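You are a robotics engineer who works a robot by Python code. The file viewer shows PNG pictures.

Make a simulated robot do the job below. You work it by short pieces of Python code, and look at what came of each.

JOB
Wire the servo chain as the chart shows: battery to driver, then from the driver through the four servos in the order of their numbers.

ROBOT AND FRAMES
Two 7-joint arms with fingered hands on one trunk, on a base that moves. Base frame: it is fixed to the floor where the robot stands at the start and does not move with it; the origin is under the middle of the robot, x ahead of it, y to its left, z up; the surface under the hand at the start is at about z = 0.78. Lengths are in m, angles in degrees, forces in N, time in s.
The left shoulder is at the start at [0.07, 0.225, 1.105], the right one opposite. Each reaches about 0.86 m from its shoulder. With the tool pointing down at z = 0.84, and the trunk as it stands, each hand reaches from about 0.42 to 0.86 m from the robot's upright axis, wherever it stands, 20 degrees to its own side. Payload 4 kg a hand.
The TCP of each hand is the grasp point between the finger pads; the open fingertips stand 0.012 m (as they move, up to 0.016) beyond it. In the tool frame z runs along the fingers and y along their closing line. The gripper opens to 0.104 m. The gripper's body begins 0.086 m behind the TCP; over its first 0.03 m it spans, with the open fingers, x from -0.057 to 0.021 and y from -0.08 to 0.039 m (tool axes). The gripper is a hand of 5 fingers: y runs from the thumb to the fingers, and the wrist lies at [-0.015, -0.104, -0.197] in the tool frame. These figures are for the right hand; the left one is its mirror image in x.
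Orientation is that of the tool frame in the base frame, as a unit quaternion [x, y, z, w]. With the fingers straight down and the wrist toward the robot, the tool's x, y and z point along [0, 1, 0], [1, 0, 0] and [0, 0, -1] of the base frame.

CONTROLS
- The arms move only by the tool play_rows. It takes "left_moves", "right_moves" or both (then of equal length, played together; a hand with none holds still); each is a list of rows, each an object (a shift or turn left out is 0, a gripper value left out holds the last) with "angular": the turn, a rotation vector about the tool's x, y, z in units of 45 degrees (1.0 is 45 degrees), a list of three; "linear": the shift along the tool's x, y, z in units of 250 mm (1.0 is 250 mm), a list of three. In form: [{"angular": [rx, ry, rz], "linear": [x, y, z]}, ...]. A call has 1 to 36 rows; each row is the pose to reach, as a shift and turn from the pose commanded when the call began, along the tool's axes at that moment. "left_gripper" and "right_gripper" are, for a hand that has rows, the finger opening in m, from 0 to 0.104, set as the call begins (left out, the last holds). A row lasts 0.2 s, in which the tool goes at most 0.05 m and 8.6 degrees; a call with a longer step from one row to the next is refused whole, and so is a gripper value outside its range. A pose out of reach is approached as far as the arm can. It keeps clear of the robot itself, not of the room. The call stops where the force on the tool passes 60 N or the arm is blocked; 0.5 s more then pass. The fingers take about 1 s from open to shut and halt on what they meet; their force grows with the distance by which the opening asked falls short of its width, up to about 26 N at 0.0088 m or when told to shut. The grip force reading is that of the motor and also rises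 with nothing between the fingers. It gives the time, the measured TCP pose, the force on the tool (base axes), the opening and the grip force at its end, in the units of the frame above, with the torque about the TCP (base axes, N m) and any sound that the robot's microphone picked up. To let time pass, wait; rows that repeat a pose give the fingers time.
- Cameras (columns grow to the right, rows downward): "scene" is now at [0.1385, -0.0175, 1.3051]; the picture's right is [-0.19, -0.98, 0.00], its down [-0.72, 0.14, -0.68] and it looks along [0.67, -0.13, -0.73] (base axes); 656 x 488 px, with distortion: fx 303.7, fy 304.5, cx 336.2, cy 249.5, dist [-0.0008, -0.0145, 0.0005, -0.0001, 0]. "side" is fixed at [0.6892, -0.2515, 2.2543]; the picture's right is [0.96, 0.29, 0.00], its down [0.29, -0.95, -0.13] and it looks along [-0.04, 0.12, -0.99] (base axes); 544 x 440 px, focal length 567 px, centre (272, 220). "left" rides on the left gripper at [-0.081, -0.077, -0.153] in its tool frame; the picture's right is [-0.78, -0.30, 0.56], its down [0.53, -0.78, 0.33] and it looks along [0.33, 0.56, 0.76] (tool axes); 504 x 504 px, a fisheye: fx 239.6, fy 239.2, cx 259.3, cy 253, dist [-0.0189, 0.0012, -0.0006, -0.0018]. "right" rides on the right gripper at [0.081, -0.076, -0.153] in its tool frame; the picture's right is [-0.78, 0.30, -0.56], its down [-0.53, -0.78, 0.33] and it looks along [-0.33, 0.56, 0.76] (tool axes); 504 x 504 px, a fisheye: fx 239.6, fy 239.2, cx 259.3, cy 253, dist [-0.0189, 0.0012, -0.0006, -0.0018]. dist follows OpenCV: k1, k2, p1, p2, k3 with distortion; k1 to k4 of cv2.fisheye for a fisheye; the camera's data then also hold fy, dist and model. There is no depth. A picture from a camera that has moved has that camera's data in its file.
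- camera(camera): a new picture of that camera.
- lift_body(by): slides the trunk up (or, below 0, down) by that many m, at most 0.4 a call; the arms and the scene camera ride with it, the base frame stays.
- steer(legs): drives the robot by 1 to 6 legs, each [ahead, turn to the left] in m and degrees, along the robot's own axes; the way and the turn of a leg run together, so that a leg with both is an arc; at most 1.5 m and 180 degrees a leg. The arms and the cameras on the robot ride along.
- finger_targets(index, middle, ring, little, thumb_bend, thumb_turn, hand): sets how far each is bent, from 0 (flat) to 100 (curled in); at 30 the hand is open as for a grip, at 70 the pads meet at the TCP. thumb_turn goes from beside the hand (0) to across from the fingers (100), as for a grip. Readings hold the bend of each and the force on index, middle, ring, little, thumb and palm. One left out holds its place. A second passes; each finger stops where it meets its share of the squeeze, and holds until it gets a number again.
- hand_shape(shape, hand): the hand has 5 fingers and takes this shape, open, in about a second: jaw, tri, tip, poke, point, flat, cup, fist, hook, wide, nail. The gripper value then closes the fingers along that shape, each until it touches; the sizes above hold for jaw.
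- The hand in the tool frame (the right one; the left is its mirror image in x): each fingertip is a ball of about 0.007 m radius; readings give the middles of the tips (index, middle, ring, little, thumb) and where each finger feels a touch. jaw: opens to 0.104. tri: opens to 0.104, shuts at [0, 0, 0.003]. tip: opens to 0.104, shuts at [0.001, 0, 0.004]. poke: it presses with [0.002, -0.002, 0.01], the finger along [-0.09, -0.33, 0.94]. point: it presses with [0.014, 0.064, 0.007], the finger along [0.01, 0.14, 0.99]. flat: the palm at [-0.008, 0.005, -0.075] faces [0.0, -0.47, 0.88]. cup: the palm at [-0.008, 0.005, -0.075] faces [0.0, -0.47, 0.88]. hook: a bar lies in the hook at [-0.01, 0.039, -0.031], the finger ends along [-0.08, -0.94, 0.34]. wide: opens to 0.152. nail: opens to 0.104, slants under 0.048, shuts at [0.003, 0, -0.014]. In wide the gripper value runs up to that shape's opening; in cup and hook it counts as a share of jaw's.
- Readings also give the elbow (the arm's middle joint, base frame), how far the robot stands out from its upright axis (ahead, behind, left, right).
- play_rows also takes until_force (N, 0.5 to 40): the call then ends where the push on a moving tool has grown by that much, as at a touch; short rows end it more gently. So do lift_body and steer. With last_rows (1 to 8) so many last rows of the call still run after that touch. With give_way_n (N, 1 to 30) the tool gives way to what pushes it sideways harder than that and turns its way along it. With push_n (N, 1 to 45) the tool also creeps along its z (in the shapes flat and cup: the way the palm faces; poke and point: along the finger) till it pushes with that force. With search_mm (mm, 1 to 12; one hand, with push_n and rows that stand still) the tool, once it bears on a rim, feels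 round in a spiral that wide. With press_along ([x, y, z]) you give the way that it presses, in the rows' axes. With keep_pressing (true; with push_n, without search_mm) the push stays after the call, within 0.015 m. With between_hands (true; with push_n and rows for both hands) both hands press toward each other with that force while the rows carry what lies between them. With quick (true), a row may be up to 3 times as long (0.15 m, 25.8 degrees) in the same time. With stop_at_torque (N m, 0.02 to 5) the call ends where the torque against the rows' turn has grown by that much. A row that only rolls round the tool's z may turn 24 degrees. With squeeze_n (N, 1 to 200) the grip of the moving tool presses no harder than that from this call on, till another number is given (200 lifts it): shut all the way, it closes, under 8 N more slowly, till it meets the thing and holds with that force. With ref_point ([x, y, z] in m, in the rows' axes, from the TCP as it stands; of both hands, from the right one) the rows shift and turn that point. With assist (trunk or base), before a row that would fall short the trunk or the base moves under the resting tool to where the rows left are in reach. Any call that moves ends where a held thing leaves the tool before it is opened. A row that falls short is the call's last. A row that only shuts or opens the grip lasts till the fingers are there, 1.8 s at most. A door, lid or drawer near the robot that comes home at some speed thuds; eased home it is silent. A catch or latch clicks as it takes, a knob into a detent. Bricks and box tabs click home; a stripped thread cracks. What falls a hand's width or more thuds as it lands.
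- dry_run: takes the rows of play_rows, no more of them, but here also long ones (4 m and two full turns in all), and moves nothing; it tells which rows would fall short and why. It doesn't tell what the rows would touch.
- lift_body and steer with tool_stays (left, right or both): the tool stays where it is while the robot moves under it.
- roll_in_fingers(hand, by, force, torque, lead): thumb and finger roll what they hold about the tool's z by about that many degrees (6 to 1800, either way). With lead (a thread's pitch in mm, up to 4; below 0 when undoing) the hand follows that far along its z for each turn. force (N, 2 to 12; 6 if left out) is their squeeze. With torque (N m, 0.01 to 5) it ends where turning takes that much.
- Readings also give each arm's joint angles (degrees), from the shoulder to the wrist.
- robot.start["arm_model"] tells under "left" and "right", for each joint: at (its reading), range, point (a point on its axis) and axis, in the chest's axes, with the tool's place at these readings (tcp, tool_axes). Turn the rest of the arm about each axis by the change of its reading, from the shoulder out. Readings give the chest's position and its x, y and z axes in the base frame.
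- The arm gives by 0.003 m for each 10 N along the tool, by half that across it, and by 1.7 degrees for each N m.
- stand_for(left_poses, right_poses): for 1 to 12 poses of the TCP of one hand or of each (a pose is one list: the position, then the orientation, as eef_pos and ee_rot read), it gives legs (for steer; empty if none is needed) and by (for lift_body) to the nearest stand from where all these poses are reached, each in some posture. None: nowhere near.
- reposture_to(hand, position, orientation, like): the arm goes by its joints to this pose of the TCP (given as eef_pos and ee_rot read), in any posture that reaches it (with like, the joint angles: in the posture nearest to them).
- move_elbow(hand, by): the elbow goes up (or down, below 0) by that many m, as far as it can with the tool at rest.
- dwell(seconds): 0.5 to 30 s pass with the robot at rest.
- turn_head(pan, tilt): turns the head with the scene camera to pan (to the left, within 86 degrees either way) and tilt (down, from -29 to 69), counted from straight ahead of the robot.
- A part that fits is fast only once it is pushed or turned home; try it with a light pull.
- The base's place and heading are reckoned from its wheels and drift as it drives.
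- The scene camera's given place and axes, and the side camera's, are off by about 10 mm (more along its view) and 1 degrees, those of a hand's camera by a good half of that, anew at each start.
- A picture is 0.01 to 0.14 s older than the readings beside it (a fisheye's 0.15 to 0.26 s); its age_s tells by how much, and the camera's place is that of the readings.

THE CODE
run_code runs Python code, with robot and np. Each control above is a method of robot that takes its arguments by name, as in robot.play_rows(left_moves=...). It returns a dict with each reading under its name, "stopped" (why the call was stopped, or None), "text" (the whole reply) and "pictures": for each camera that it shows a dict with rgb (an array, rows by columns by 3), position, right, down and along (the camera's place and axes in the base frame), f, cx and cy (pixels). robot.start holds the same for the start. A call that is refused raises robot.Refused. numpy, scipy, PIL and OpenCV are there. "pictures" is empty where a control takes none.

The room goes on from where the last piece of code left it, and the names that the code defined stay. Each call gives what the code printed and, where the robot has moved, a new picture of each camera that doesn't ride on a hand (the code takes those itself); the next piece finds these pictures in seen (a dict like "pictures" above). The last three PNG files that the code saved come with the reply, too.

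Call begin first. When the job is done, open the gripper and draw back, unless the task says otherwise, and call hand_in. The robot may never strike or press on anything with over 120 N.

Request:
begin()

```text
The code runs in /workdir/runs/start0.
time_s: 0.0
left_eef_pos: [0.534, 0.2355, 1.041]
left_ee_rot: [0.708, 0.707, 0.001, -0.001]
left_ft_force: [0.0, -0.8, 0.0]
left_torque: [-0.01, -0.03, 0.0]
left_grip_width: 0.1039
left_grip_force: 0.1
left_shape: jaw
left_bend: [30.0, 30.0, 30.0, 30.0, 30.0, 97.0]
left_finger forces: [0.1, 0.0, 0.0, 0.0, 0.0, 0.1]
left_fingertips: [[-0.006, 0.0586, 0.0034], [0.0103, 0.0587, 0.0037], [0.0272, 0.06, 0.0002], [0.0429, 0.0576, -0.0191], [0.0003, -0.0589, 0.0021]]
left_joint angles: [63.4, 37.7, -26.5, 113.7, 49.5, -115.2, 39.0]
left_elbow: [0.3142, 0.4181, 1.0006]
right_eef_pos: [0.5304, -0.2326, 1.0327]
right_ee_rot: [0.706, 0.708, 0.0, 0.0]
right_ft_force: [-0.9, 0.6, 0.5]
right_torque: [0.01, 0.0, 0.03]
right_grip_width: 0.1035
right_grip_force: 0.1
right_shape: jaw
right_bend: [30.0, 30.0, 30.0, 30.0, 30.0, 97.0]
right_finger forces: [0.0, 0.0, 0.0, 0.0, 0.0, 0.0]
right_fingertips: [[0.0061, 0.0584, 0.0034], [-0.0109, 0.0589, 0.0032], [-0.0279, 0.0592, 0.0005], [-0.0436, 0.057, -0.0185], [0.0005, -0.058, 0.0018]]
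right_joint angles: [62.0, 37.4, -26.3, 114.9, 48.8, -115.1, 39.4]
right_elbow: [0.3117, -0.4231, 0.9935]
trunk travel left (down, up): [-0.6, 0.34]
robot x, y, heading: [0.0014, -0.0016, 0.0]
stands out: [0.61, 0.27, 0.499, 0.498]
chest position: [0.0, -0.0001, 1.1051]
chest axes: [[1.0, 0.0, -0.0002], [0.0, 1.0, 0.0], [0.0002, 0.0, 1.0]]
head pan, tilt: [-11.2, 47.0]
at 0 s; pictures: scene, side
```

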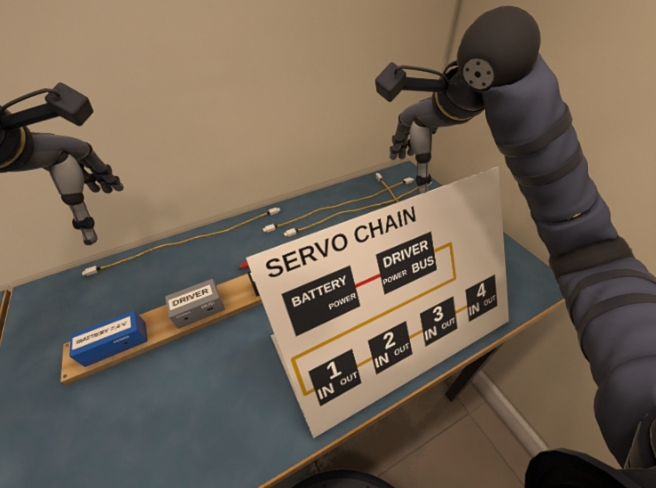

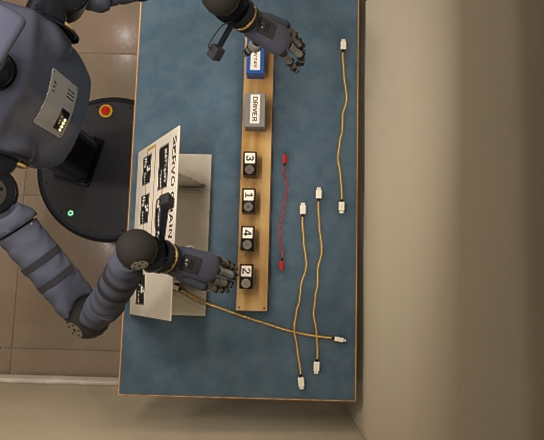

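```python
from PIL import Image
import numpy as np, cv2
print(robot.start.keys())
for k,v in robot.start['pictures'].items():
    print(k, {a:b for a,b in v.items() if a!='rgb'})
def save(img,name,scale=2,crop=None):
    a=img
    if crop is not None:
        x0,y0,x1,y1=crop; a=a[y0:y1,x0:x1]
    a=cv2.resize(a,None,fx=scale,fy=scale,interpolation=cv2.INTER_CUBIC)
    Image.fromarray(a).save(name)
r=robot.camera(camera='left'); L=r['pictures']['left']; print({a:b for a,b in L.items() if a!='rgb'})
r=robot.camera(camera='right'); R=r['pictures']['right']
save(L['rgb'],'l.png');save(R['rgb'],'r.png')
save(robot.start['pictures']['side']['rgb'],'s.png',3,(100,0,400,420))
print(robot.start['arm_model'])
```

```text
dict_keys(['stopped', 'text', 'time_s', 'left_eef_pos', 'left_ee_rot', 'left_ft_force', 'left_torque', 'left_grip_width', 'left_grip_force', 'left_shape', 'left_bend', 'left_finger forces', 'left_fingertips', 'left_joint angles', 'left_elbow', 'right_eef_pos', 'right_ee_rot', 'right_ft_force', 'right_torque', 'right_grip_width', 'right_grip_force', 'right_shape', 'right_bend', 'right_finger forces', 'right_fingertips', 'right_joint angles', 'right_elbow', 'trunk travel left (down, up)', 'robot x, y, heading', 'stands out', 'chest position', 'chest axes', 'head pan, tilt', 'pictures', 'arm_model'])
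scene {'position': array([ 0.1385, -0.0175,  1.3051]), 'right': array([-0.1949, -0.9808,  0.    ]), 'down': array([-0.7176,  0.1426, -0.6817]), 'along': array([ 0.6687, -0.1329, -0.7316]), 'f': 303.7, 'cx': 336.2, 'cy': 249.5, 'fy': 304.5, 'dist': array([-0.0008, -0.0145,  0.0005, -0.0001,  0.    ]), 'model': 'radial', 'age_s': 0.034}
right {'position': array([ 0.455 , -0.1537,  1.1854]), 'right': array([ 0.297 , -0.7755,  0.5571]), 'down': array([-0.7769, -0.5355, -0.331 ]), 'along': array([ 0.555 , -0.3345, -0.7616]), 'f': 239.6, 'cx': 259.3, 'cy': 253.0, 'fy': 239.2, 'dist': array([-0.0189,  0.0012, -0.0006, -0.0018]), 'model': 'fisheye', 'age_s': 0.257}
left {'position': array([0.4577, 0.1552, 1.1919]), 'right': array([-0.2963, -0.7761, -0.5566]), 'down': array([-0.7775,  0.5345, -0.3314]), 'along': array([ 0.5548,  0.3345, -0.7618]), 'f': 239.6, 'cx': 259.3, 'cy': 253.0, 'fy': 239.2, 'dist': array([-0.0189,  0.0012, -0.0006, -0.0018]), 'model': 'fisheye', 'age_s': 0.255}
side {'position': array([ 0.6892, -0.2515,  2.2543]), 'right': array([0.9561, 0.2929, 0.    ]), 'down': array([ 0.2905, -0.9482, -0.1282]), 'along': array([-0.0375,  0.1225, -0.9918]), 'f': 567.1, 'cx': 272.0, 'cy': 220.0, 'age_s': 0.021}
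{'position': array([0.4577, 0.1552, 1.1919]), 'right': array([-0.2963, -0.7761, -0.5566]), 'down': array([-0.7775,  0.5345, -0.3314]), 'along': array([ 0.5548,  0.3345, -0.7618]), 'f': 239.6, 'cx': 259.3, 'cy': 253.0, 'fy': 239.2, 'dist': array([-0.0189,  0.0012, -0.0006, -0.0018]), 'model': 'fisheye', 'age_s': 0.255}
{'left': {'at': [63.37, 37.66, -26.53, 113.69, 49.48, -115.15, 38.96], 'range': [[-66.0, 170.0], [-23.0, 147.0], [-147.0, 147.0], [2.0, 144.0], [-164.0, 164.0], [-115.0, 115.0], [-172.0, 172.0]], 'point': [[0.0698, 0.155, 0.0001], [0.0698, 0.225, 0.0001], [0.1399, 0.2855, -0.035], [0.3162, 0.4195, -0.1034], [0.3648, 0.3714, -0.0288], [0.4293, 0.2514, 0.1321], [0.4624, 0.2514, 0.0881]], 'axis': [[0.0, -1.0, 0.0], [0.4481, 0.0, 0.894], [-0.7077, -0.611, 0.3547], [0.2886, -0.7083, -0.6442], [-0.3062, 0.5692, -0.763], [-0.5022, -0.7775, -0.3785], [-0.6019, 0.0, 0.7986]], 'slides': [False, False, False, False, False, False, False], 'tcp': [0.5338, 0.2364, -0.0652], 'tool_axes': [[0.0, 1.0, 0.0], [1.0, 0.0, 0.0001], [0.0001, 0.0, -1.0]]}, 'right': {'at': [62.04, 37.43, -26.33, 114.85, 48.81, -115.15, 39.44], 'range': [[-66.0, 170.0], [-23.0, 147.0], [-147.0, 147.0], [2.0, 144.0], [-164.0, 164.0], [-115.0, 115.0], [-172.0, 172.0]], 'point': [[0.0698, -0.155, 0.0001], [0.0698, -0.225, 0.0001], [0.1392, -0.2852, -0.0368], [0.3144, -0.4185, -0.1094], [0.3627, -0.3696, -0.0352], [0.4265, -0.2483, 0.125], [0.4596, -0.2483, 0.0811]], 'axis': [[0.0, -1.0, 0.0], [-0.4687, 0.0, -0.8834], [0.7014, -0.6078, -0.3722], [-0.2733, -0.7117, 0.6472], [0.3025, 0.5751, 0.7601], [0.5072, -0.7723, 0.3824], [0.6019, -0.0001, -0.7985]], 'slides': [False, False, False, False, False, False, False], 'tcp': [0.531, -0.2334, -0.0722], 'tool_axes': [[0.0, 1.0, -0.0001], [1.0, 0.0, 0.0002], [0.0002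, -0.0001, -1.0]]}}
at 0 s; pictures: l.png, r.png, s.png
```

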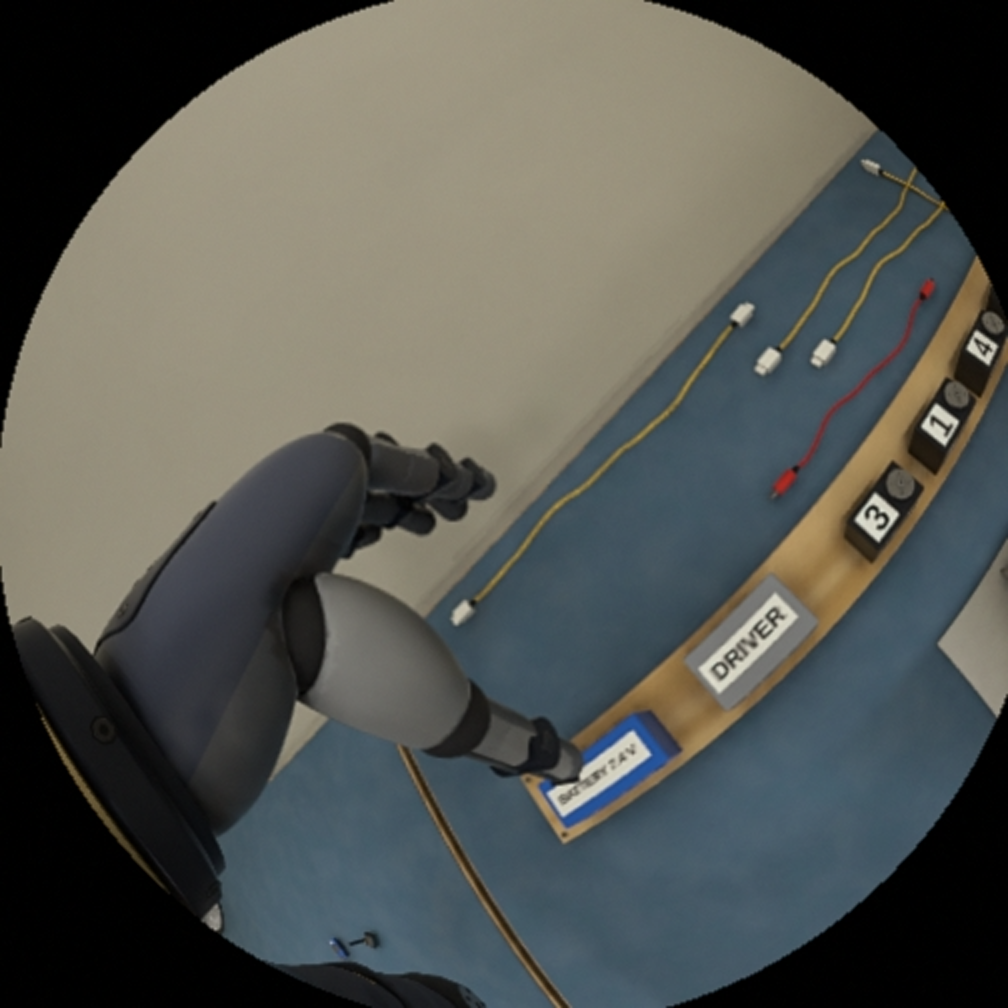

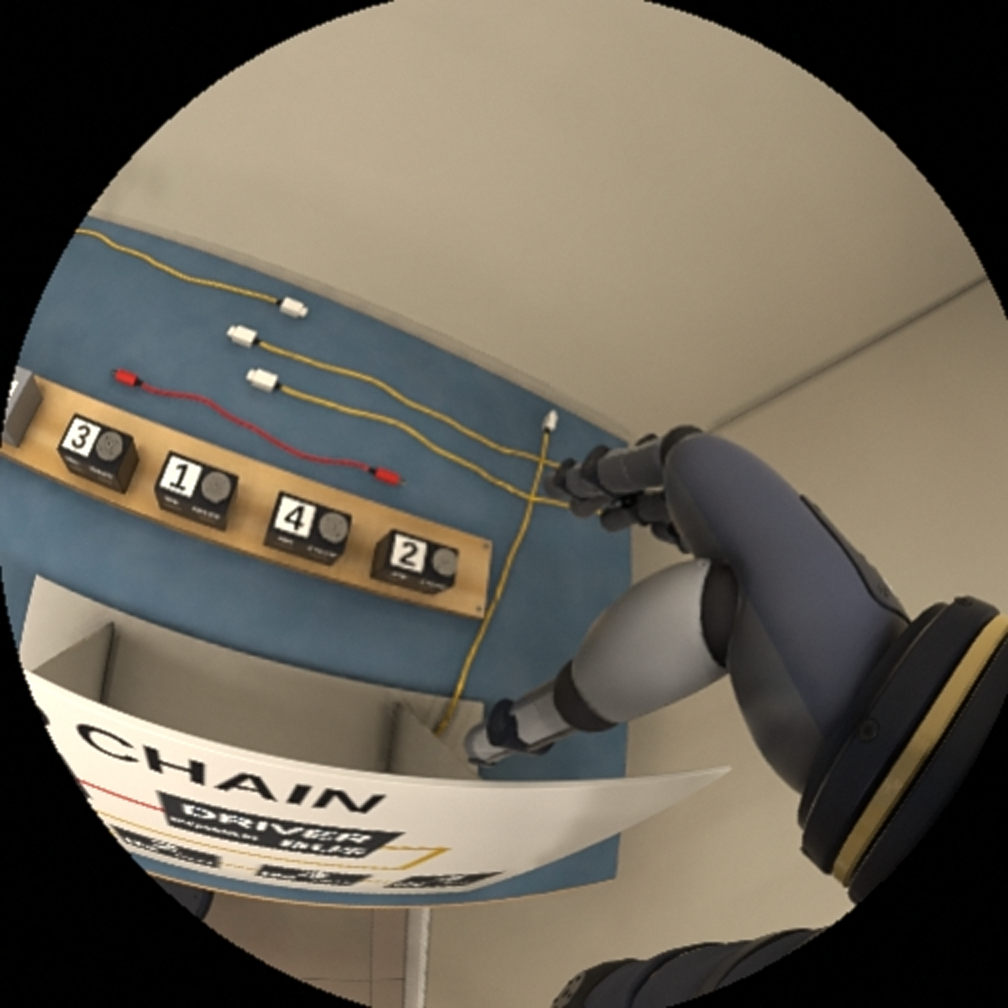

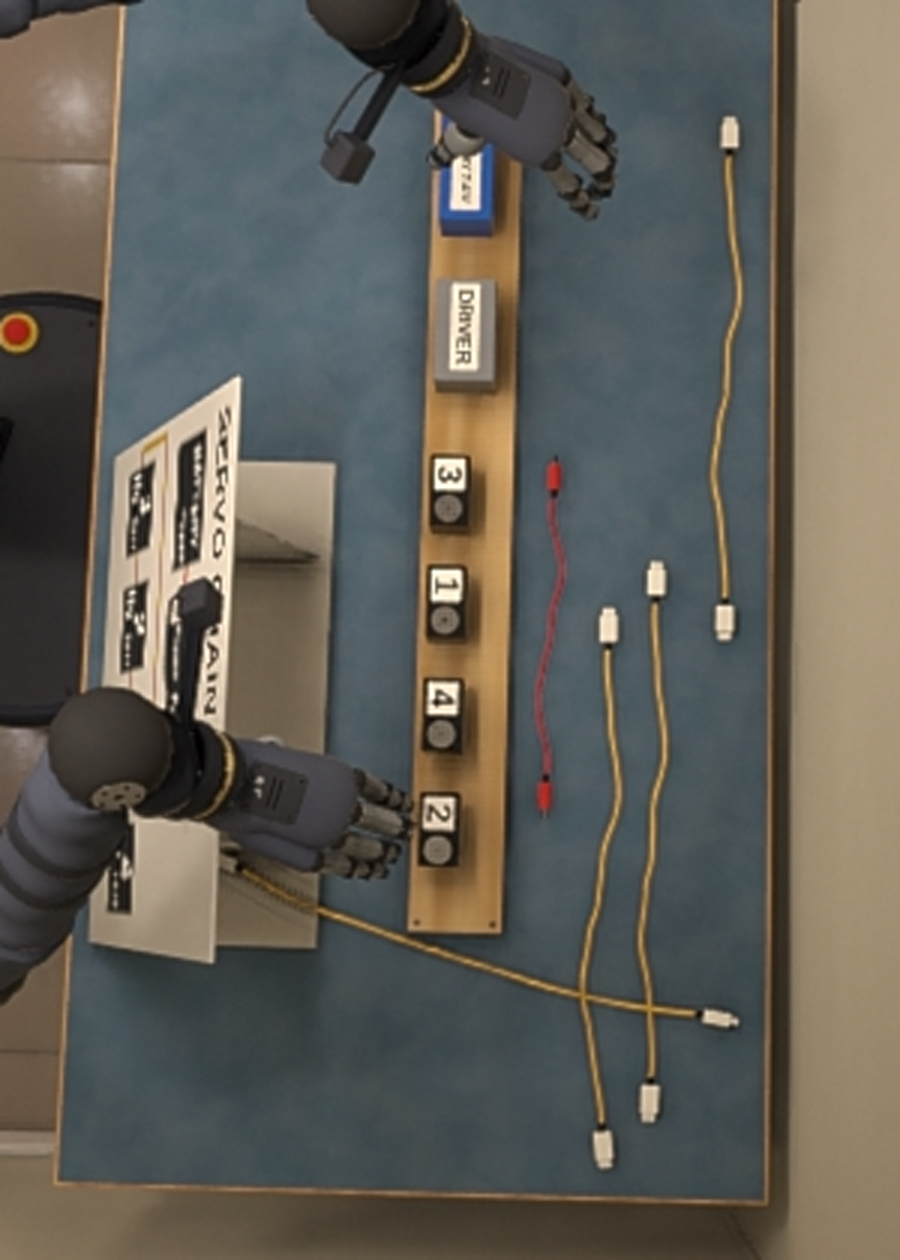

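```python
import time
from scipy.spatial.transform import Rotation as Rot
def ray(P,u,v):
    f=P['f']; fy=P.get('fy',f)
    m=P.get('model')
    K=np.array([[f,0,P['cx']],[0,fy,P['cy']],[0,0,1.]])
    if m=='fisheye':
        x=(u-P['cx'])/f; y=(v-P['cy'])/fy; td=np.hypot(x,y); k=P['dist']
        th=td
        for _ in range(20):
            t2=th*th
            th=td/(1+k[0]*t2+k[1]*t2**2+k[2]*t2**3+k[3]*t2**4)
        d=np.array([np.sin(th)*x/max(td,1e-9),np.sin(th)*y/max(td,1e-9),np.cos(th)])
    elif m=='radial':
        p=cv2.undistortPoints(np.array([[[u,v]]],float),K,np.array(P['dist'],float))[0,0]; d=np.array([p[0],p[1],1])
    else:
        d=np.array([(u-P['cx'])/f,(v-P['cy'])/fy,1])
    w=d[0]*np.array(P['right'])+d[1]*np.array(P['down'])+d[2]*np.array(P['along'])
    return np.array(P['position'],float),w/np.linalg.norm(w)
def proj(P,X):
    X=np.atleast_2d(np.array(X,float))-np.array(P['position'])
    c=np.stack([X@P['right'],X@P['down'],X@P['along']],1)
    f=P['f']; fy=P.get('fy',f); m=P.get('model')
    if m=='fisheye':
        r=np.hypot(c[:,0],c[:,1]); th=np.arctan2(r,c[:,2]); k=P['dist']; t2=th*th
        td=th*(1+k[0]*t2+k[1]*t2**2+k[2]*t2**3+k[3]*t2**4)
        x=td*c[:,0]/np.maximum(r,1e-9); y=td*c[:,1]/np.maximum(r,1e-9)
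    else:
        x=c[:,0]/c[:,2]; y=c[:,1]/c[:,2]
        if m=='radial':
            k=P['dist']; r2=x*x+y*y; s=1+k[0]*r2+k[1]*r2*r2+k[4]*r2**3
            x,y=x*s+2*k[2]*x*y+k[3]*(r2+2*x*x), y*s+k[2]*(r2+2*y*y)+2*k[3]*x*y
    return np.stack([x*f+P['cx'],y*fy+P['cy']],1)
def onz(P,u,v,z):
    o,d=ray(P,u,v); return o+d*(z-o[2])/d[2]
def tri(obs):
    A=np.zeros((3,3));b=np.zeros(3); rs=[]
    for P,u,v in obs:
        o,d=ray(P,u,v); M=np.eye(3)-np.outer(d,d); A+=M;b+=M@o; rs.append((o,M))
    X=np.linalg.solve(A,b)
    return X,[round(float(np.linalg.norm(M@(X-o))),4) for o,M in rs]
np.set_printoptions(precision=4,suppress=True,linewidth=160)
S0=robot.start['pictures']['side']; C0=robot.start['pictures']['scene']
def s3(x,y): return (100+(x+.5)/3-.5,(y+.5)/3-.5)
def h2(x,y): return ((x+.5)/2-.5,(y+.5)/2-.5)
pts={'redL':[(S0,*s3(554,477)),(L,*h2(785,482)),(R,*h2(126,377))],
'redR':[(S0,*s3(545,795)),(L,*h2(927,289)),(R,*h2(386,477))],
'A_R':[(S0,*s3(724,618)),(L,*h2(742,315)),(R,*h2(291,307))],
'A_L':[(S0,*s3(730,135)),(L,*h2(463,611)),(C0,91,271)],
'B_L':[(S0,*s3(656,582)),(L,*h2(768,360)),(R,*h2(243,336))],
'C_L':[(S0,*s3(609,627)),(L,*h2(823,351)),(R,*h2(263,379))],
'D_far':[(S0,*s3(716,1018)),(L,*h2(872,167)),(R,*h2(550,422))],
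'3':[(S0,*s3(450,472)),(L,*h2(876,518)),(R,*h2(82,437))],
'1':[(S0,*s3(446,584)),(L,*h2(940,424)),(R,*h2(180,476))],
'4':[(S0,*s3(443,697)),(L,*h2(983,347)),(R,*h2(295,517))],
'2':[(S0,*s3(440,812)),(R,*h2(408,553))],
'drv':[(S0,*s3(465,328)),(L,*h2(748,643)),(C0,191,298)],
'brdRfar':[(S0,*s3(501,933)),(R,*h2(492,538))],
'brdRnear':[(S0,*s3(409,931)),(R,*h2(486,618))],
'chartTR':[(S0,*s3(214,963)),(R,*h2(730,768)),(C0,498,167)],
'chartTL':[(S0,*s3(240,376)),(C0,247,257)],
'chartBL':[(S0,*s3(115,457)),(C0,314,437)],
'chartBR':[(S0,*s3(90,942)),(C0,509,322)],
'baseL':[(S0,*s3(335,463)),(L,*h2(938,645)),(R,*h2(37,575))],
}
for k,o in pts.items(): print(k,*tri(o))
save(C0['rgb'],'c.png',4,(40,230,300,400))
save(R['rgb'],'r.png',4,(10,170,280,400))
```

```text
redL [0.6162 0.0901 0.78  ] [0.0071, 0.004, 0.0039]
redR [ 0.6859 -0.1826  0.7907] [0.0094, 0.0034, 0.0063]
A_R [0.7947 0.0103 0.7862] [0.0086, 0.0031, 0.0061]
A_L [0.6804 0.4534 0.7673] [0.0033, 0.0065, 0.0053]
B_L [0.7294 0.0249 0.7834] [0.0076, 0.0026, 0.0055]
C_L [ 0.7    -0.0263  0.7865] [0.0083, 0.003, 0.0056]
D_far [ 0.8781 -0.3191  0.795 ] [0.0087, 0.003, 0.0061]
3 [0.5317 0.0545 0.8326] [0.0085, 0.0053, 0.0053]
1 [ 0.5563 -0.0398  0.8397] [0.0086, 0.0045, 0.0055]
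4 [ 0.5808 -0.1325  0.8443] [0.0095, 0.0048, 0.0062]
2 [ 0.6087 -0.2226  0.843 ] [0.0071, 0.0071]
drv [0.505  0.1858 0.8301] [0.004, 0.0037, 0.0003]
brdRfar [ 0.6862 -0.3019  0.803 ] [0.0055, 0.0055]
brdRnear [ 0.6098 -0.3234  0.8071] [0.0072, 0.0072]
chartTR [ 0.5005 -0.3632  1.0473] [0.0056, 0.0108, 0.0125]
chartTL [0.3872 0.0392 1.0426] [0.001, 0.001]
chartBL [ 0.2445 -0.0042  0.7996] [0.0016, 0.0016]
chartBR [ 0.3601 -0.404   0.7859] [0.0049, 0.0049]
baseL [0.4226 0.0459 0.7757] [0.0085, 0.0068, 0.0053]
at 0 s; pictures: c.png, r.png
```

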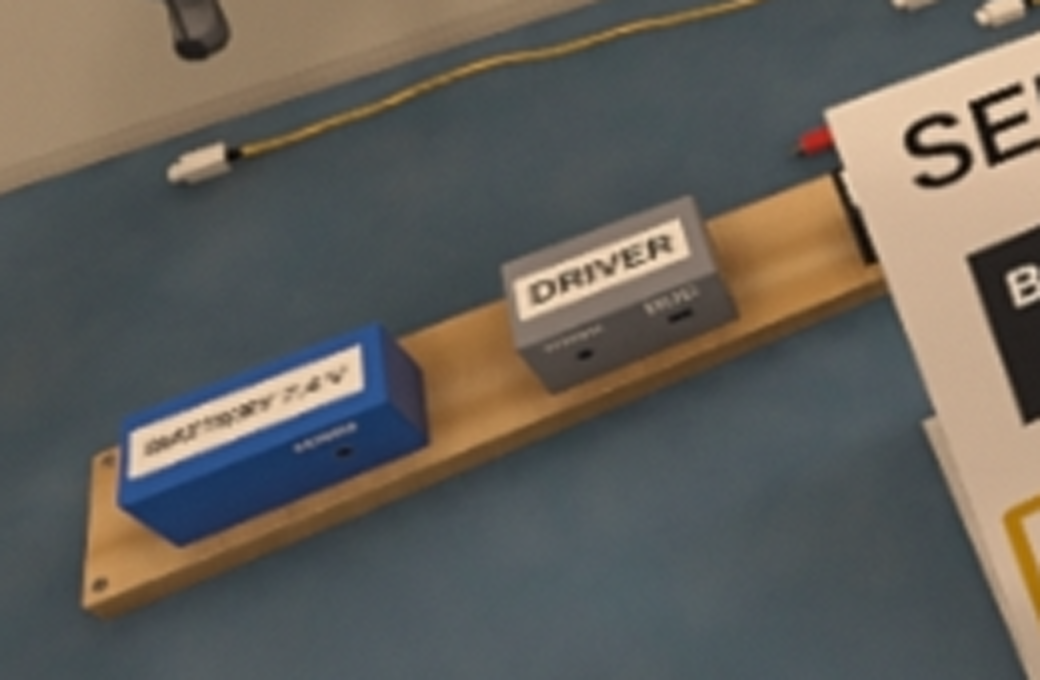

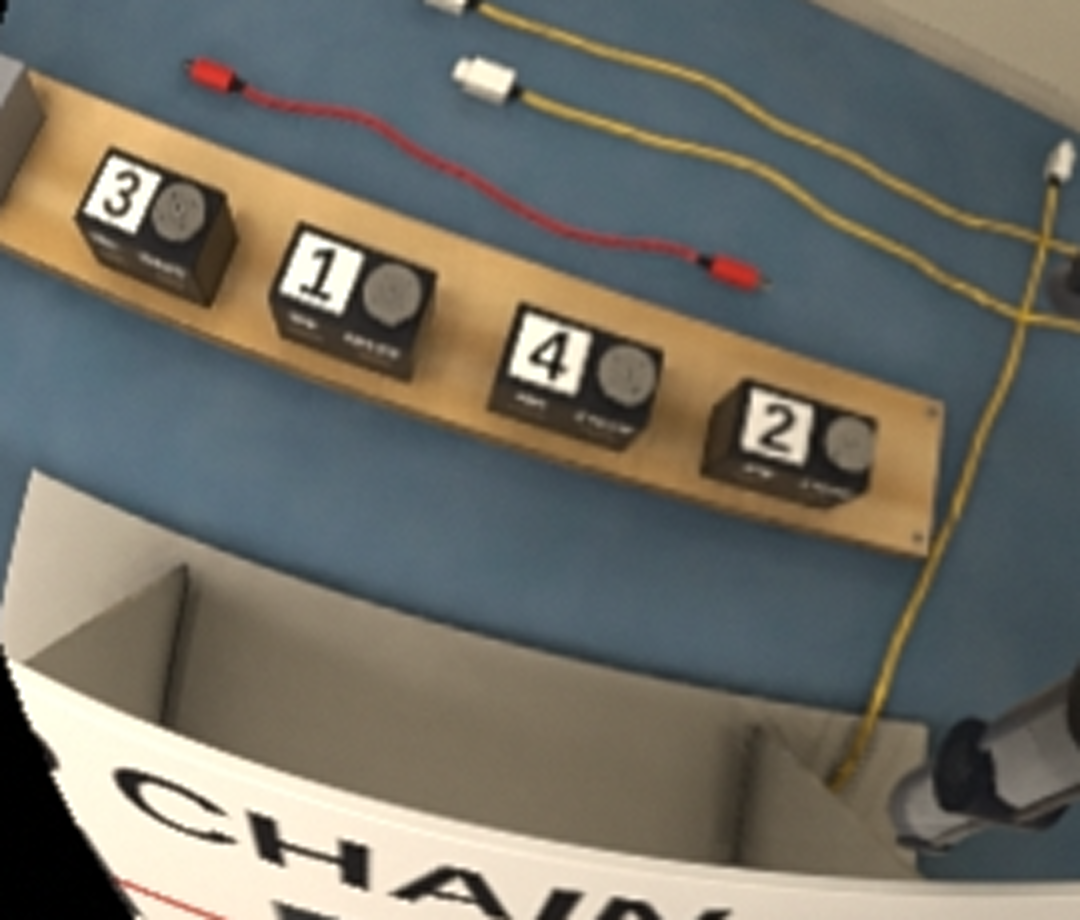

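```python
r=robot.lift_body(by=0.2)
print(r['text'])
for sh in ['tri','nail','tip']:
    r=robot.hand_shape(shape=sh,hand='left')
    print(sh,'open',r['left_bend'],r['left_fingertips'])
    for g in [0.03,0.015,0.0]:
        r=robot.play_rows(left_moves=[{}]*5,left_gripper=g)
        print(sh,g,r['left_grip_width'],r['left_bend'],r['left_fingertips'])
        if g==0.015:
            print(r['pictures'].keys())
            P=robot.camera(camera='left')['pictures']['left']; save(P['rgb'],sh+'.png',1.6)
```

```text
time_s: 3.0
left_eef_pos: [0.5345, 0.2356, 1.239]
left_ee_rot: [0.708, 0.707, 0.001, -0.001]
left_ft_force: [-0.2, -0.5, -0.1]
left_torque: [0.0, 0.01, 0.01]
left_grip_width: 0.1039
left_grip_force: 0.0
left_shape: jaw
left_bend: [30.0, 30.0, 30.0, 30.0, 30.0, 97.0]
left_finger forces: [0.1, 0.0, 0.0, 0.0, 0.0, 0.0]
left_fingertips: [[-0.006, 0.0586, 0.0034], [0.0103, 0.0587, 0.0037], [0.0272, 0.06, 0.0002], [0.0429, 0.0576, -0.0191], [0.0003, -0.0589, 0.0021]]
left_joint angles: [63.4, 37.6, -26.5, 113.7, 49.5, -115.3, 39.0]
left_elbow: [0.3179, 0.4194, 1.2038]
right_eef_pos: [0.532, -0.2337, 1.2321]
right_ee_rot: [0.706, 0.708, 0.0, 0.0]
right_ft_force: [0.1, -0.1, 0.1]
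right_torque: [0.0, 0.01, 0.0]
right_grip_width: 0.1035
right_grip_force: 0.0
right_shape: jaw
right_bend: [30.0, 30.0, 30.0, 30.0, 30.0, 97.0]
right_finger forces: [0.1, 0.0, 0.0, 0.0, 0.0, 0.0]
right_fingertips: [[0.0061, 0.0584, 0.0034], [-0.0109, 0.0589, 0.0032], [-0.0279, 0.0592, 0.0005], [-0.0436, 0.057, -0.0185], [0.0005, -0.058, 0.0018]]
right_joint angles: [62.1, 37.4, -26.3, 114.8, 48.9, -115.3, 39.5]
right_elbow: [0.3151, -0.4159, 1.195]
trunk travel left (down, up): [-0.8, 0.14]
robot x, y, heading: [0.0014, -0.0016, 0.0]
stands out: [0.61, 0.27, 0.499, 0.497]
chest position: [0.0011, -0.0003, 1.3037]
chest axes: [[1.0, 0.0, -0.0006], [0.0, 1.0, 0.0], [0.0006, 0.0, 1.0]]
head pan, tilt: [-11.2, 47.0]
tri open [31.0, 30.0, 93.0, 92.0, 30.0, 97.0] [[-0.0087, 0.0576, 0.0027], [0.0093, 0.0588, 0.0042], [0.0263, -0.0066, -0.0514], [0.0378, -0.0092, -0.0561], [0.0003, -0.0589, 0.0021]]
tri 0.03 0.0322 [59.0, 59.0, 95.0, 96.0, 57.0, 100.0] [[-0.0092, 0.0217, 0.0038], [0.0087, 0.0222, 0.0031], [0.0247, -0.0069, -0.0547], [0.0355, -0.0079, -0.0608], [0.0001, -0.0227, 0.0032]]
tri 0.015 0.0152 [64.0, 64.0, 95.0, 96.0, 64.0, 100.0] [[-0.0075, 0.0143, 0.0036], [0.0086, 0.0149, 0.004], [0.0247, -0.0069, -0.0547], [0.0363, -0.0076, -0.0622], [0.0001, -0.0148, 0.0029]]
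dict_keys([])
tri 0.0 0.0003 [70.0, 72.0, 100.0, 100.0, 73.0, 100.0] [[-0.0072, 0.0037, 0.0039], [0.0088, 0.0009, 0.0031], [0.0248, -0.0065, -0.0629], [0.0359, -0.0064, -0.0689], [0.0003, -0.0007, 0.0006]]
nail open [33.0, 92.0, 96.0, 98.0, 34.0, 99.0] [[-0.0015, 0.0551, 0.0028], [0.0097, -0.0063, -0.0443], [0.0244, -0.0078, -0.0559], [0.0371, -0.0079, -0.0655], [0.0012, -0.0535, 0.0036]]
nail 0.03 0.0297 [70.0, 93.0, 95.0, 96.0, 50.0, 100.0] [[-0.0027, 0.0222, -0.0138], [0.0082, -0.004, -0.0471], [0.0246, -0.0068, -0.0554], [0.0356, -0.0097, -0.0626], [-0.0026, -0.0224, -0.0133]]
nail 0.015 0.0152 [73.0, 93.0, 95.0, 96.0, 50.0, 100.0] [[-0.003, 0.0145, -0.0135], [0.0082, -0.004, -0.0471], [0.0246, -0.0068, -0.0554], [0.0371, -0.0081, -0.0616], [-0.0033, -0.0164, -0.0149]]
dict_keys([])
nail 0.0 0.0 [77.0, 98.0, 100.0, 100.0, 51.0, 100.0] [[-0.0051, 0.003, -0.0132], [0.0096, -0.004, -0.055], [0.0253, -0.007, -0.0621], [0.0355, -0.0079, -0.069], [-0.0025, -0.0079, -0.0153]]
tip open [34.0, 94.0, 96.0, 98.0, 33.0, 98.0] [[-0.0005, 0.0514, 0.0053], [0.0079, -0.0042, -0.0478], [0.0246, -0.0072, -0.0563], [0.0374, -0.0084, -0.0653], [0.0007, -0.0548, 0.0022]]
tip 0.03 0.029 [58.0, 93.0, 95.0, 96.0, 59.0, 100.0] [[0.0002, 0.0219, 0.0036], [0.0095, -0.0031, -0.0468], [0.0247, -0.0071, -0.0551], [0.0355, -0.0077, -0.062], [-0.0002, -0.0224, 0.0028]]
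tip 0.015 0.0167 [65.0, 93.0, 95.0, 96.0, 64.0, 100.0] [[-0.0008, 0.014, 0.004], [0.0095, -0.0031, -0.0468], [0.0249, -0.0072, -0.0559], [0.0355, -0.0077, -0.062], [0.0, -0.0155, 0.0032]]
dict_keys([])
tip 0.0 0.0003 [70.0, 100.0, 100.0, 100.0, 70.0, 100.0] [[-0.0021, 0.004, 0.0038], [0.0088, -0.0027, -0.0567], [0.0257, -0.0073, -0.0641], [0.0357, -0.0068, -0.0687], [0.0027, -0.0021, 0.0023]]
at 25 s; pictures: scene, side, tri.png, nail.png, tip.png
```

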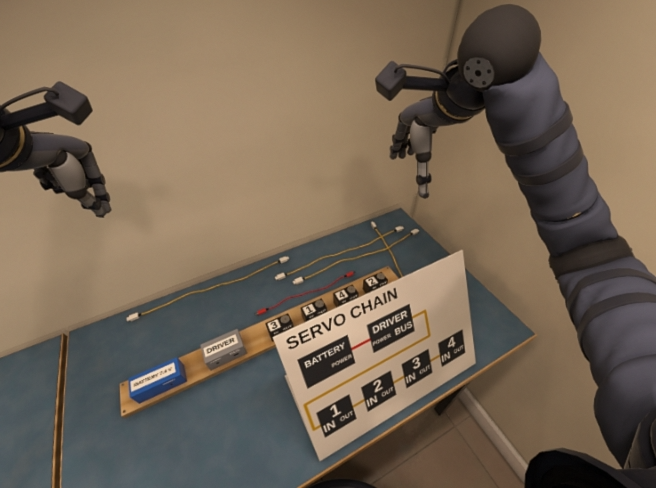

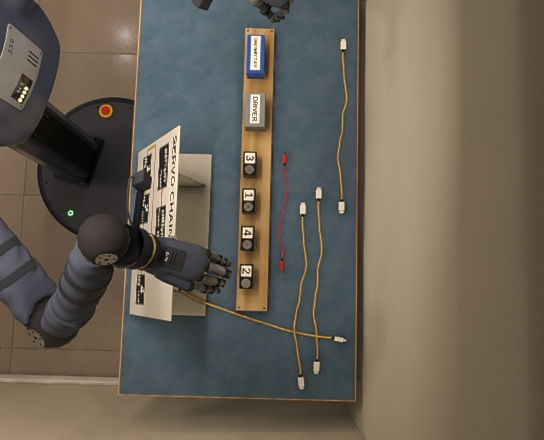

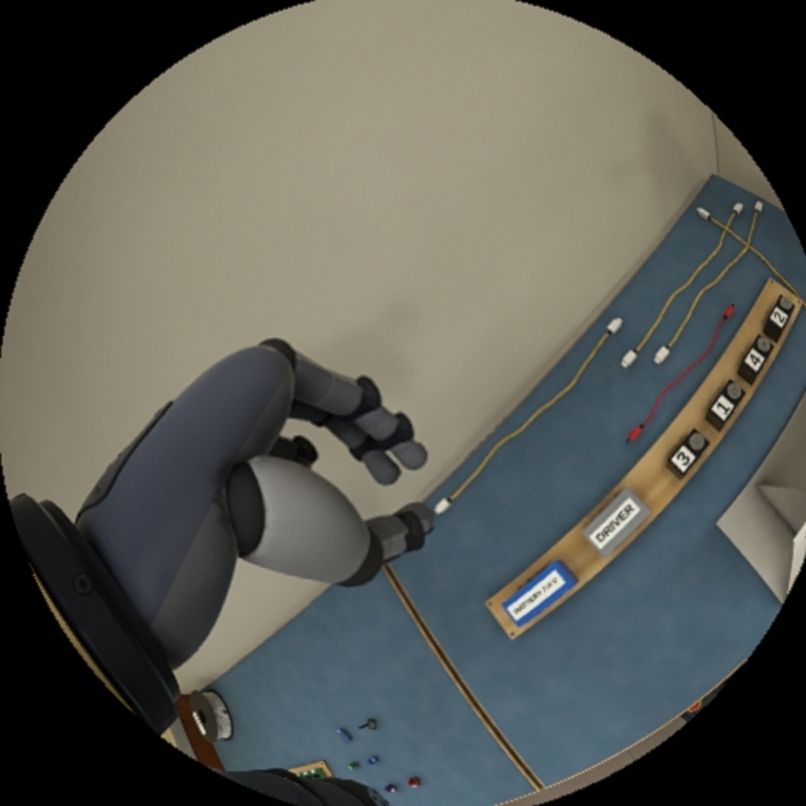

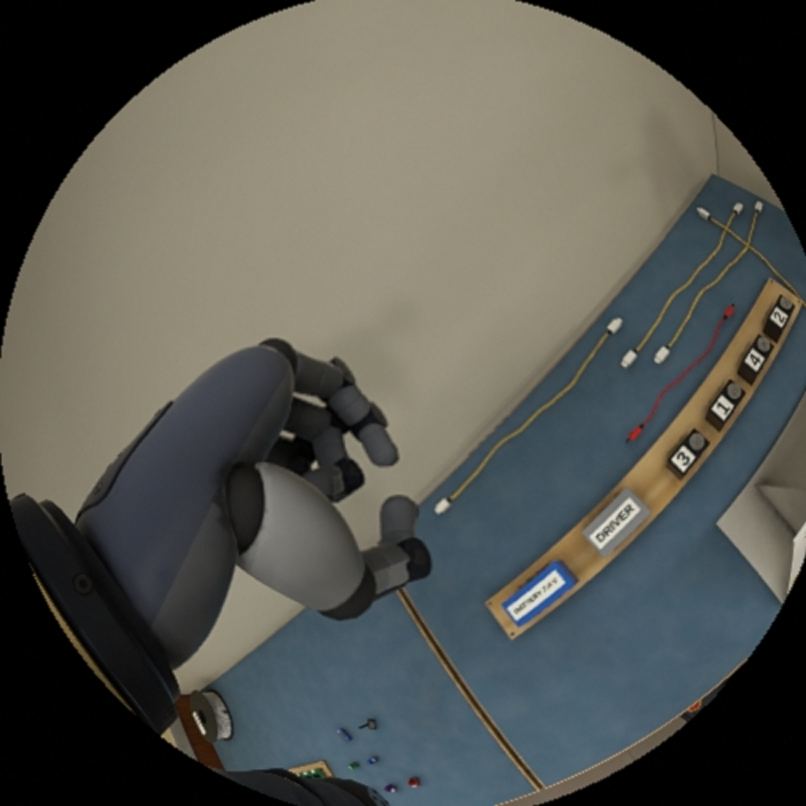

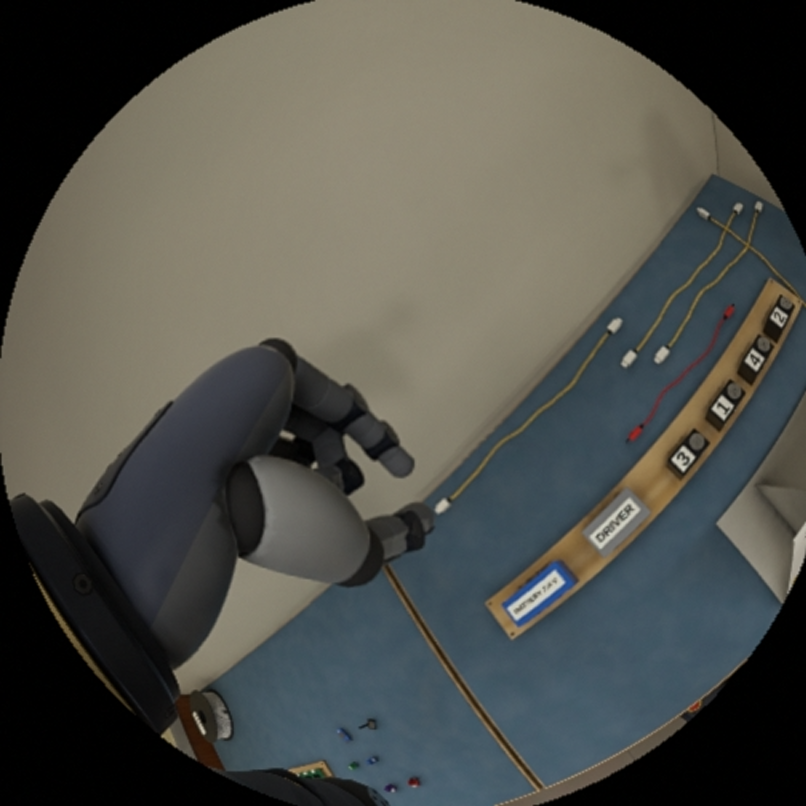

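```python
TH=np.radians(15.5)
U=np.array([np.cos(TH),np.sin(TH),0]); V=np.array([-np.sin(TH),np.cos(TH),0]); Z=np.array([0,0,1.])
TM=np.stack([U,V,Z],1)
def W(u,v=None,z=None):
    if v is None: return TM@np.array(u,float)
    return TM@np.array([u,v,z],float)
def T(p): return np.array(p,float)@TM
def ori(yaw,tiltx=0,tilty=0):
    a=np.radians(yaw); y=np.cos(a)*U+np.sin(a)*V; z=-Z; x=np.cross(y,z)
    return np.stack([x,y,z],1)@Rot.from_euler('x',tiltx,degrees=True).as_matrix()@Rot.from_euler('y',tilty,degrees=True).as_matrix()
ST={'r':r}
def upd(r):
    ST['r']=r
    if r.get('stopped'): print('STOPPED:',r['stopped'])
    return r
def pose(h):
    r=ST['r']; return np.array(r[h+'_eef_pos'],float),Rot.from_quat(r[h+'_ee_rot']).as_matrix()
def mkrows(p0,R0,way,step=0.03,astep=7.5):
    rows=[]; pa,Ra=p0,R0
    for pb,Rb in way:
        rv=Rot.from_matrix(Ra.T@Rb).as_rotvec()
        n=max(1,int(np.ceil(max(np.linalg.norm(pb-pa)/step,np.degrees(np.linalg.norm(rv))/astep))))
        for i in range(1,n+1):
            p=pa+(pb-pa)*i/n; Rm=Ra@Rot.from_rotvec(rv*i/n).as_matrix()
            rows.append((p,Rm))
        pa,Ra=pb,Rb
    return rows
def torow(p0,R0,p,Rm):
    return {'linear':list(map(float,R0.T@(p-p0)/0.25)),'angular':list(map(float,Rot.from_matrix(R0.T@Rm).as_rotvec()/(np.pi/4)))}
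AM=robot.start['arm_model']
def fk(h,q,chest=None):
    m=AM[h]; Rr=np.eye(3); t=np.zeros(3); pts=[]; axs=[]
    for i in range(7):
        p=np.array(m['point'][i]); a=np.array(m['axis'][i]); a=a/np.linalg.norm(a)
        pts.append(Rr@p+t); axs.append(Rr@a)
        Ri=Rot.from_rotvec(a*np.radians(q[i]-m['at'][i])).as_matrix()
        t=t+Rr@(p-Ri@p); Rr=Rr@Ri
    tcp=Rr@np.array(m['tcp'])+t; Rt=Rr@np.array(m['tool_axes']).T
    if chest is None: chest=getchest()
    c,C=chest
    return c+C@tcp,C@Rt,np.array([c+C@p for p in pts]),np.array([C@a for a in axs])
def getchest():
    r=ST['r']; return np.array(r['chest position']),np.array(r['chest axes']).T
for h in ['left','right']:
    p,Rt,pts,_=fk(h,r[h+'_joint angles']); print(p,r[h+'_eef_pos'],pts[3],r[h+'_elbow'],pts[5])
from scipy.optimize import least_squares
def ik(h,p,Rm,q0,chest=None,wq=1e-4):
    rg=np.array(AM[h]['range']); q0=np.clip(np.array(q0,float),rg[:,0]+1.1,rg[:,1]-1.1)
    def f(q):
        pp,RR,_,_=fk(h,q,chest)
        return np.r_[(pp-p)*10,Rot.from_matrix(RR.T@Rm).as_rotvec(),wq*(q-q0)]
    s=least_squares(f,q0,bounds=(rg[:,0]+1,rg[:,1]-1))
    e=f(s.x); return s.x,np.linalg.norm(e[:3])/10,np.degrees(np.linalg.norm(e[3:6]))
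# chart as a sheet
def chart_dist(X):
    X=np.atleast_2d(X)@TM
    a=np.array([0.2345,0.785]); b=np.array([0.385,1.047]); d=b-a
    s=np.clip(((X[:,[0,2]]-a)@d)/(d@d),0,1); e=X[:,[0,2]]-a-s[:,None]*d
    dv=np.maximum(0,np.maximum(X[:,1]+0.062,-0.487-X[:,1]))
    return np.sqrt((e**2).sum(1)+dv**2)
def seg(a,b,n=12): return a+(b-a)*np.linspace(0,1,n)[:,None]
def clear(h,q,chest=None):
    p,Rt,pts,_=fk(h,q,chest); s=1 if h=='right' else -1
    cam=p+Rt@np.array([0.081*s,-0.076,-0.153])
    parts={'up':(seg(pts[1],pts[3]),0.06),'fore':(seg(pts[3],pts[5]),0.055),'wrist':(seg(pts[5],p+Rt@np.array([-0.015*s,-0.02,-0.10])),0.048),'cam':(cam[None],0.033)}
    out={}
    for k,(X,rad) in parts.items():
        out[k]=(round(float(chart_dist(X).min()-rad),3),round(float(0.80-(X@U).max()-rad),3))
    return out
for h,yaw,v in [('left',-90,0.22),('left',-90,0.05),('left',-90,-0.09),('left',-90,-0.19),('left',-90,-0.38),('right',90,-0.4),('right',90,-0.2),('right',90,-0.09),('right',90,0.05),('right',90,0.22)]:
  for dz in [0,0.1]:
    c,C=getchest(); ch=(c+[0,0,dz],C)
    q,ep,ea=ik(h,W(0.49,v,0.82),ori(yaw),r[h+'_joint angles'],ch)
    print(h,v,dz,q.round(0),round(ep,4),round(ea,1),clear(h,q,ch))
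```

```text
[0.5335 0.2362 1.2386] [0.5341, 0.2366, 1.2396] [0.3168 0.4193 1.2001] [0.3179, 0.4216, 1.2035] [0.4292 0.2513 1.436 ]
[ 0.531  -0.2334  1.2318] [0.5306, -0.2327, 1.2325] [ 0.315  -0.4183  1.1943] [0.3151, -0.4159, 1.195] [ 0.4266 -0.2483  1.4291]
left 0.22 0 [  0.  39.  -1.  88.  75. -79. -79.] 0.0 0.0 {'up': (0.374, 0.537), 'fore': (0.349, 0.24), 'wrist': (0.297, 0.247), 'cam': (0.33, 0.358)}
left 0.22 0.1 [  5.  34.  -9.  68.  75. -70. -94.] 0.0 0.0 {'up': (0.393, 0.522), 'fore': (0.344, 0.24), 'wrist': (0.297, 0.247), 'cam': (0.33, 0.358)}
left 0.05 0 [ 16.  36. -32.  91.  69. -64. -56.] 0.0 0.0 {'up': (0.346, 0.473), 'fore': (0.194, 0.24), 'wrist': (0.165, 0.247), 'cam': (0.164, 0.358)}
left 0.05 0.1 [ 15.  27. -32.  72.  69. -57. -72.] 0.0 0.0 {'up': (0.34, 0.484), 'fore': (0.194, 0.24), 'wrist': (0.165, 0.247), 'cam': (0.164, 0.358)}
left -0.09 0 [ 29.  22. -47.  82.  59. -60. -42.] 0.0 0.0 {'up': (0.266, 0.425), 'fore': (0.09, 0.24), 'wrist': (0.095, 0.247), 'cam': (0.042, 0.358)}
left -0.09 0.1 [ 26.  14. -45.  62.  61. -51. -60.] 0.0 0.0 {'up': (0.244, 0.446), 'fore': (0.085, 0.24), 'wrist': (0.095, 0.247), 'cam': (0.042, 0.358)}
left -0.19 0 [ 36.   8. -52.  68.  55. -57. -39.] 0.0 0.0 {'up': (0.178, 0.407), 'fore': (0.034, 0.24), 'wrist': (0.076, 0.247), 'cam': (0.025, 0.358)}
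left -0.19 0.1 [ 34.  -2. -46.  43.  57. -46. -60.] 0.0 0.0 {'up': (0.16, 0.431), 'fore': (0.018, 0.24), 'wrist': (0.076, 0.247), 'cam': (0.025, 0.358)}
left -0.38 0 [ 57. -22. -90.  20.  94. -28. -46.] 0.0109 8.4 {'up': (0.062, 0.409), 'fore': (-0.021, 0.269), 'wrist': (0.05, 0.263), 'cam': (0.011, 0.381)}
left -0.38 0.1 [ 46. -22. -90.  16. 101. -10. -62.] 0.0439 17.9 {'up': (0.125, 0.443), 'fore': (-0.034, 0.315), 'wrist': (0.005, 0.291), 'cam': (-0.021, 0.417)}
right -0.4 0 [  52.   17.  -25.   25.   65.  -89. -116.] 0.0 0.0 {'up': (0.106, 0.505), 'fore': (-0.038, 0.24), 'wrist': (0.077, 0.247), 'cam': (0.025, 0.358)}
right -0.4 0.1 [  51.   11.  -19.    7.   60.  -69. -130.] 0.0084 9.7 {'up': (0.156, 0.494), 'fore': (-0.014, 0.275), 'wrist': (0.038, 0.266), 'cam': (0.0, 0.386)}
right -0.2 0 [ 38.  11. -38.  58.  67. -81. -85.] 0.0 0.0 {'up': (0.106, 0.541), 'fore': (-0.044, 0.24), 'wrist': (0.076, 0.247), 'cam': (0.025, 0.358)}
right -0.2 0.1 [  42.    0.  -31.   25.   62.  -71. -107.] 0.0 0.0 {'up': (0.134, 0.506), 'fore': (-0.022, 0.24), 'wrist': (0.075, 0.247), 'cam': (0.025, 0.358)}
right -0.09 0 [ 38.   3. -46.  60.  64. -75. -75.] 0.0 0.0 {'up': (0.091, 0.527), 'fore': (-0.051, 0.24), 'wrist': (0.076, 0.247), 'cam': (0.025, 0.358)}
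right -0.09 0.1 [ 39.  -8. -37.  28.  60. -65. -97.] 0.0 0.0 {'up': (0.13, 0.506), 'fore': (-0.024, 0.24), 'wrist': (0.075, 0.247), 'cam': (0.025, 0.358)}
right 0.05 0 [ 40. -13. -52.  48.  58. -67. -68.] 0.0 0.0 {'up': (0.078, 0.502), 'fore': (-0.053, 0.24), 'wrist': (0.076, 0.247), 'cam': (0.035, 0.358)}
right 0.05 0.1 [ 47. -22. -87.  13. 105. -44. -93.] 0.0038 3.6 {'up': (0.14, 0.484), 'fore': (-0.012, 0.257), 'wrist': (0.059, 0.256), 'cam': (0.027, 0.371)}
right 0.22 0 [ 48. -22. -90.  42.  81. -30. -53.] 0.0203 15.8 {'up': (0.077, 0.48), 'fore': (-0.019, 0.301), 'wrist': (0.103, 0.281), 'cam': (0.148, 0.405)}
right 0.22 0.1 [ 37. -22. -90.  33.  85. -16. -71.] 0.048 23.1 {'up': (0.144, 0.52), 'fore': (0.014, 0.346), 'wrist': (0.072, 0.31), 'cam': (0.137, 0.44)}
at 25 s; pictures: none, as the robot has not moved
```

```python
def go(h,way,step=0.03,astep=7.5,grip=None,hold=0,dry=False,**kw):
    if isinstance(way,tuple): way=[way]
    p0,R0=pose(h)
    way=[(np.array(p,float),R0 if Rm is None else Rm) for p,Rm in way]
    rows=mkrows(p0,R0,way,step,astep); rows+= [rows[-1]]*hold
    if dry:
        idx=np.unique(np.linspace(0,len(rows)-1,min(36,len(rows))).astype(int))
        return robot.dry_run(**{h+'_moves':[torow(p0,R0,*rows[i]) for i in idx]})
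    while rows:
        ch,rows=rows[:36],rows[36:]
        a={h+'_moves':[torow(p0,R0,*x) for x in ch]}
        if grip is not None: a[h+'_gripper']=grip; grip=None
        r=upd(robot.play_rows(**a,**kw))
        if r.get('stopped'): break
        p0,R0=ch[-1]
    return r
def rel(h,d,n=1,hold=0,grip=None,rot=None,**kw):
    "d in table frame"
    p0,R0=pose(h); d=W(d); rows=[]
    for i in range(1,n+1):
        Rm=R0 if rot is None else Rot.from_rotvec(W(np.radians(rot))*i/n).as_matrix()@R0
        rows.append(torow(p0,R0,p0+d*i/n,Rm))
    rows+=[rows[-1]]*hold
    a={h+'_moves':rows}
    if grip is not None: a[h+'_gripper']=grip
    return upd(robot.play_rows(**a,**kw))
def st(h):
    r=ST['r']; p,Rm=pose(h); y=T(Rm[:,1])
    print(h,'t',r['time_s'],'uvz',T(p),'yaw %.1f'%np.degrees(np.arctan2(y[1],y[0])),'zax',T(Rm[:,2]).round(3),'F',T(r[h+'_ft_force']).round(1),'w',r[h+'_grip_width'],'gf',r[h+'_grip_force'],'q',np.round(r[h+'_joint angles']).tolist(),'elb',T(r[h+'_elbow']).round(3))
PICS=[]
def cam(c):
    r=robot.camera(camera=c); P=r['pictures'][c]; P['name']=c; P['id']=len(PICS)
    if c in('left','right'): P['tcp']=pose(c); P['tips']=np.array(ST['r'][c+'_fingertips'])
    PICS.append(P); return P
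t0=time.time()
print(go('left',[(W(0.50,0.14,1.10),ori(-60)),(W(0.47,0.10,0.90),ori(-90))],dry=True)['text'])
r=go('left',[(W(0.50,0.14,1.10),ori(-60)),(W(0.47,0.10,0.90),ori(-90))],grip=0.03,hold=2)
st('left'); print(time.time()-t0)
P=cam('left'); save(P['rgb'],'l.png',2)
```

```text
every row is in reach
left fingertips at the last pose, as now bent (base frame): [[0.425, 0.216, 0.896], [0.434, 0.226, 0.957], [0.448, 0.234, 0.964], [0.459, 0.237, 0.969], [0.428, 0.223, 0.898]]
left t 28.6 uvz [0.4694 0.0992 0.8987] yaw -90.1 zax [-0.001 -0.004 -1.   ] F [ 0.4  0.5 -0.4] w 0.0313 gf 0.1 q [15.0, 51.0, -30.0, 107.0, 78.0, -65.0, -49.0] elb [0.265 0.42  1.103]
3.820044755935669
at 29 s; pictures: scene, side, l.png
```

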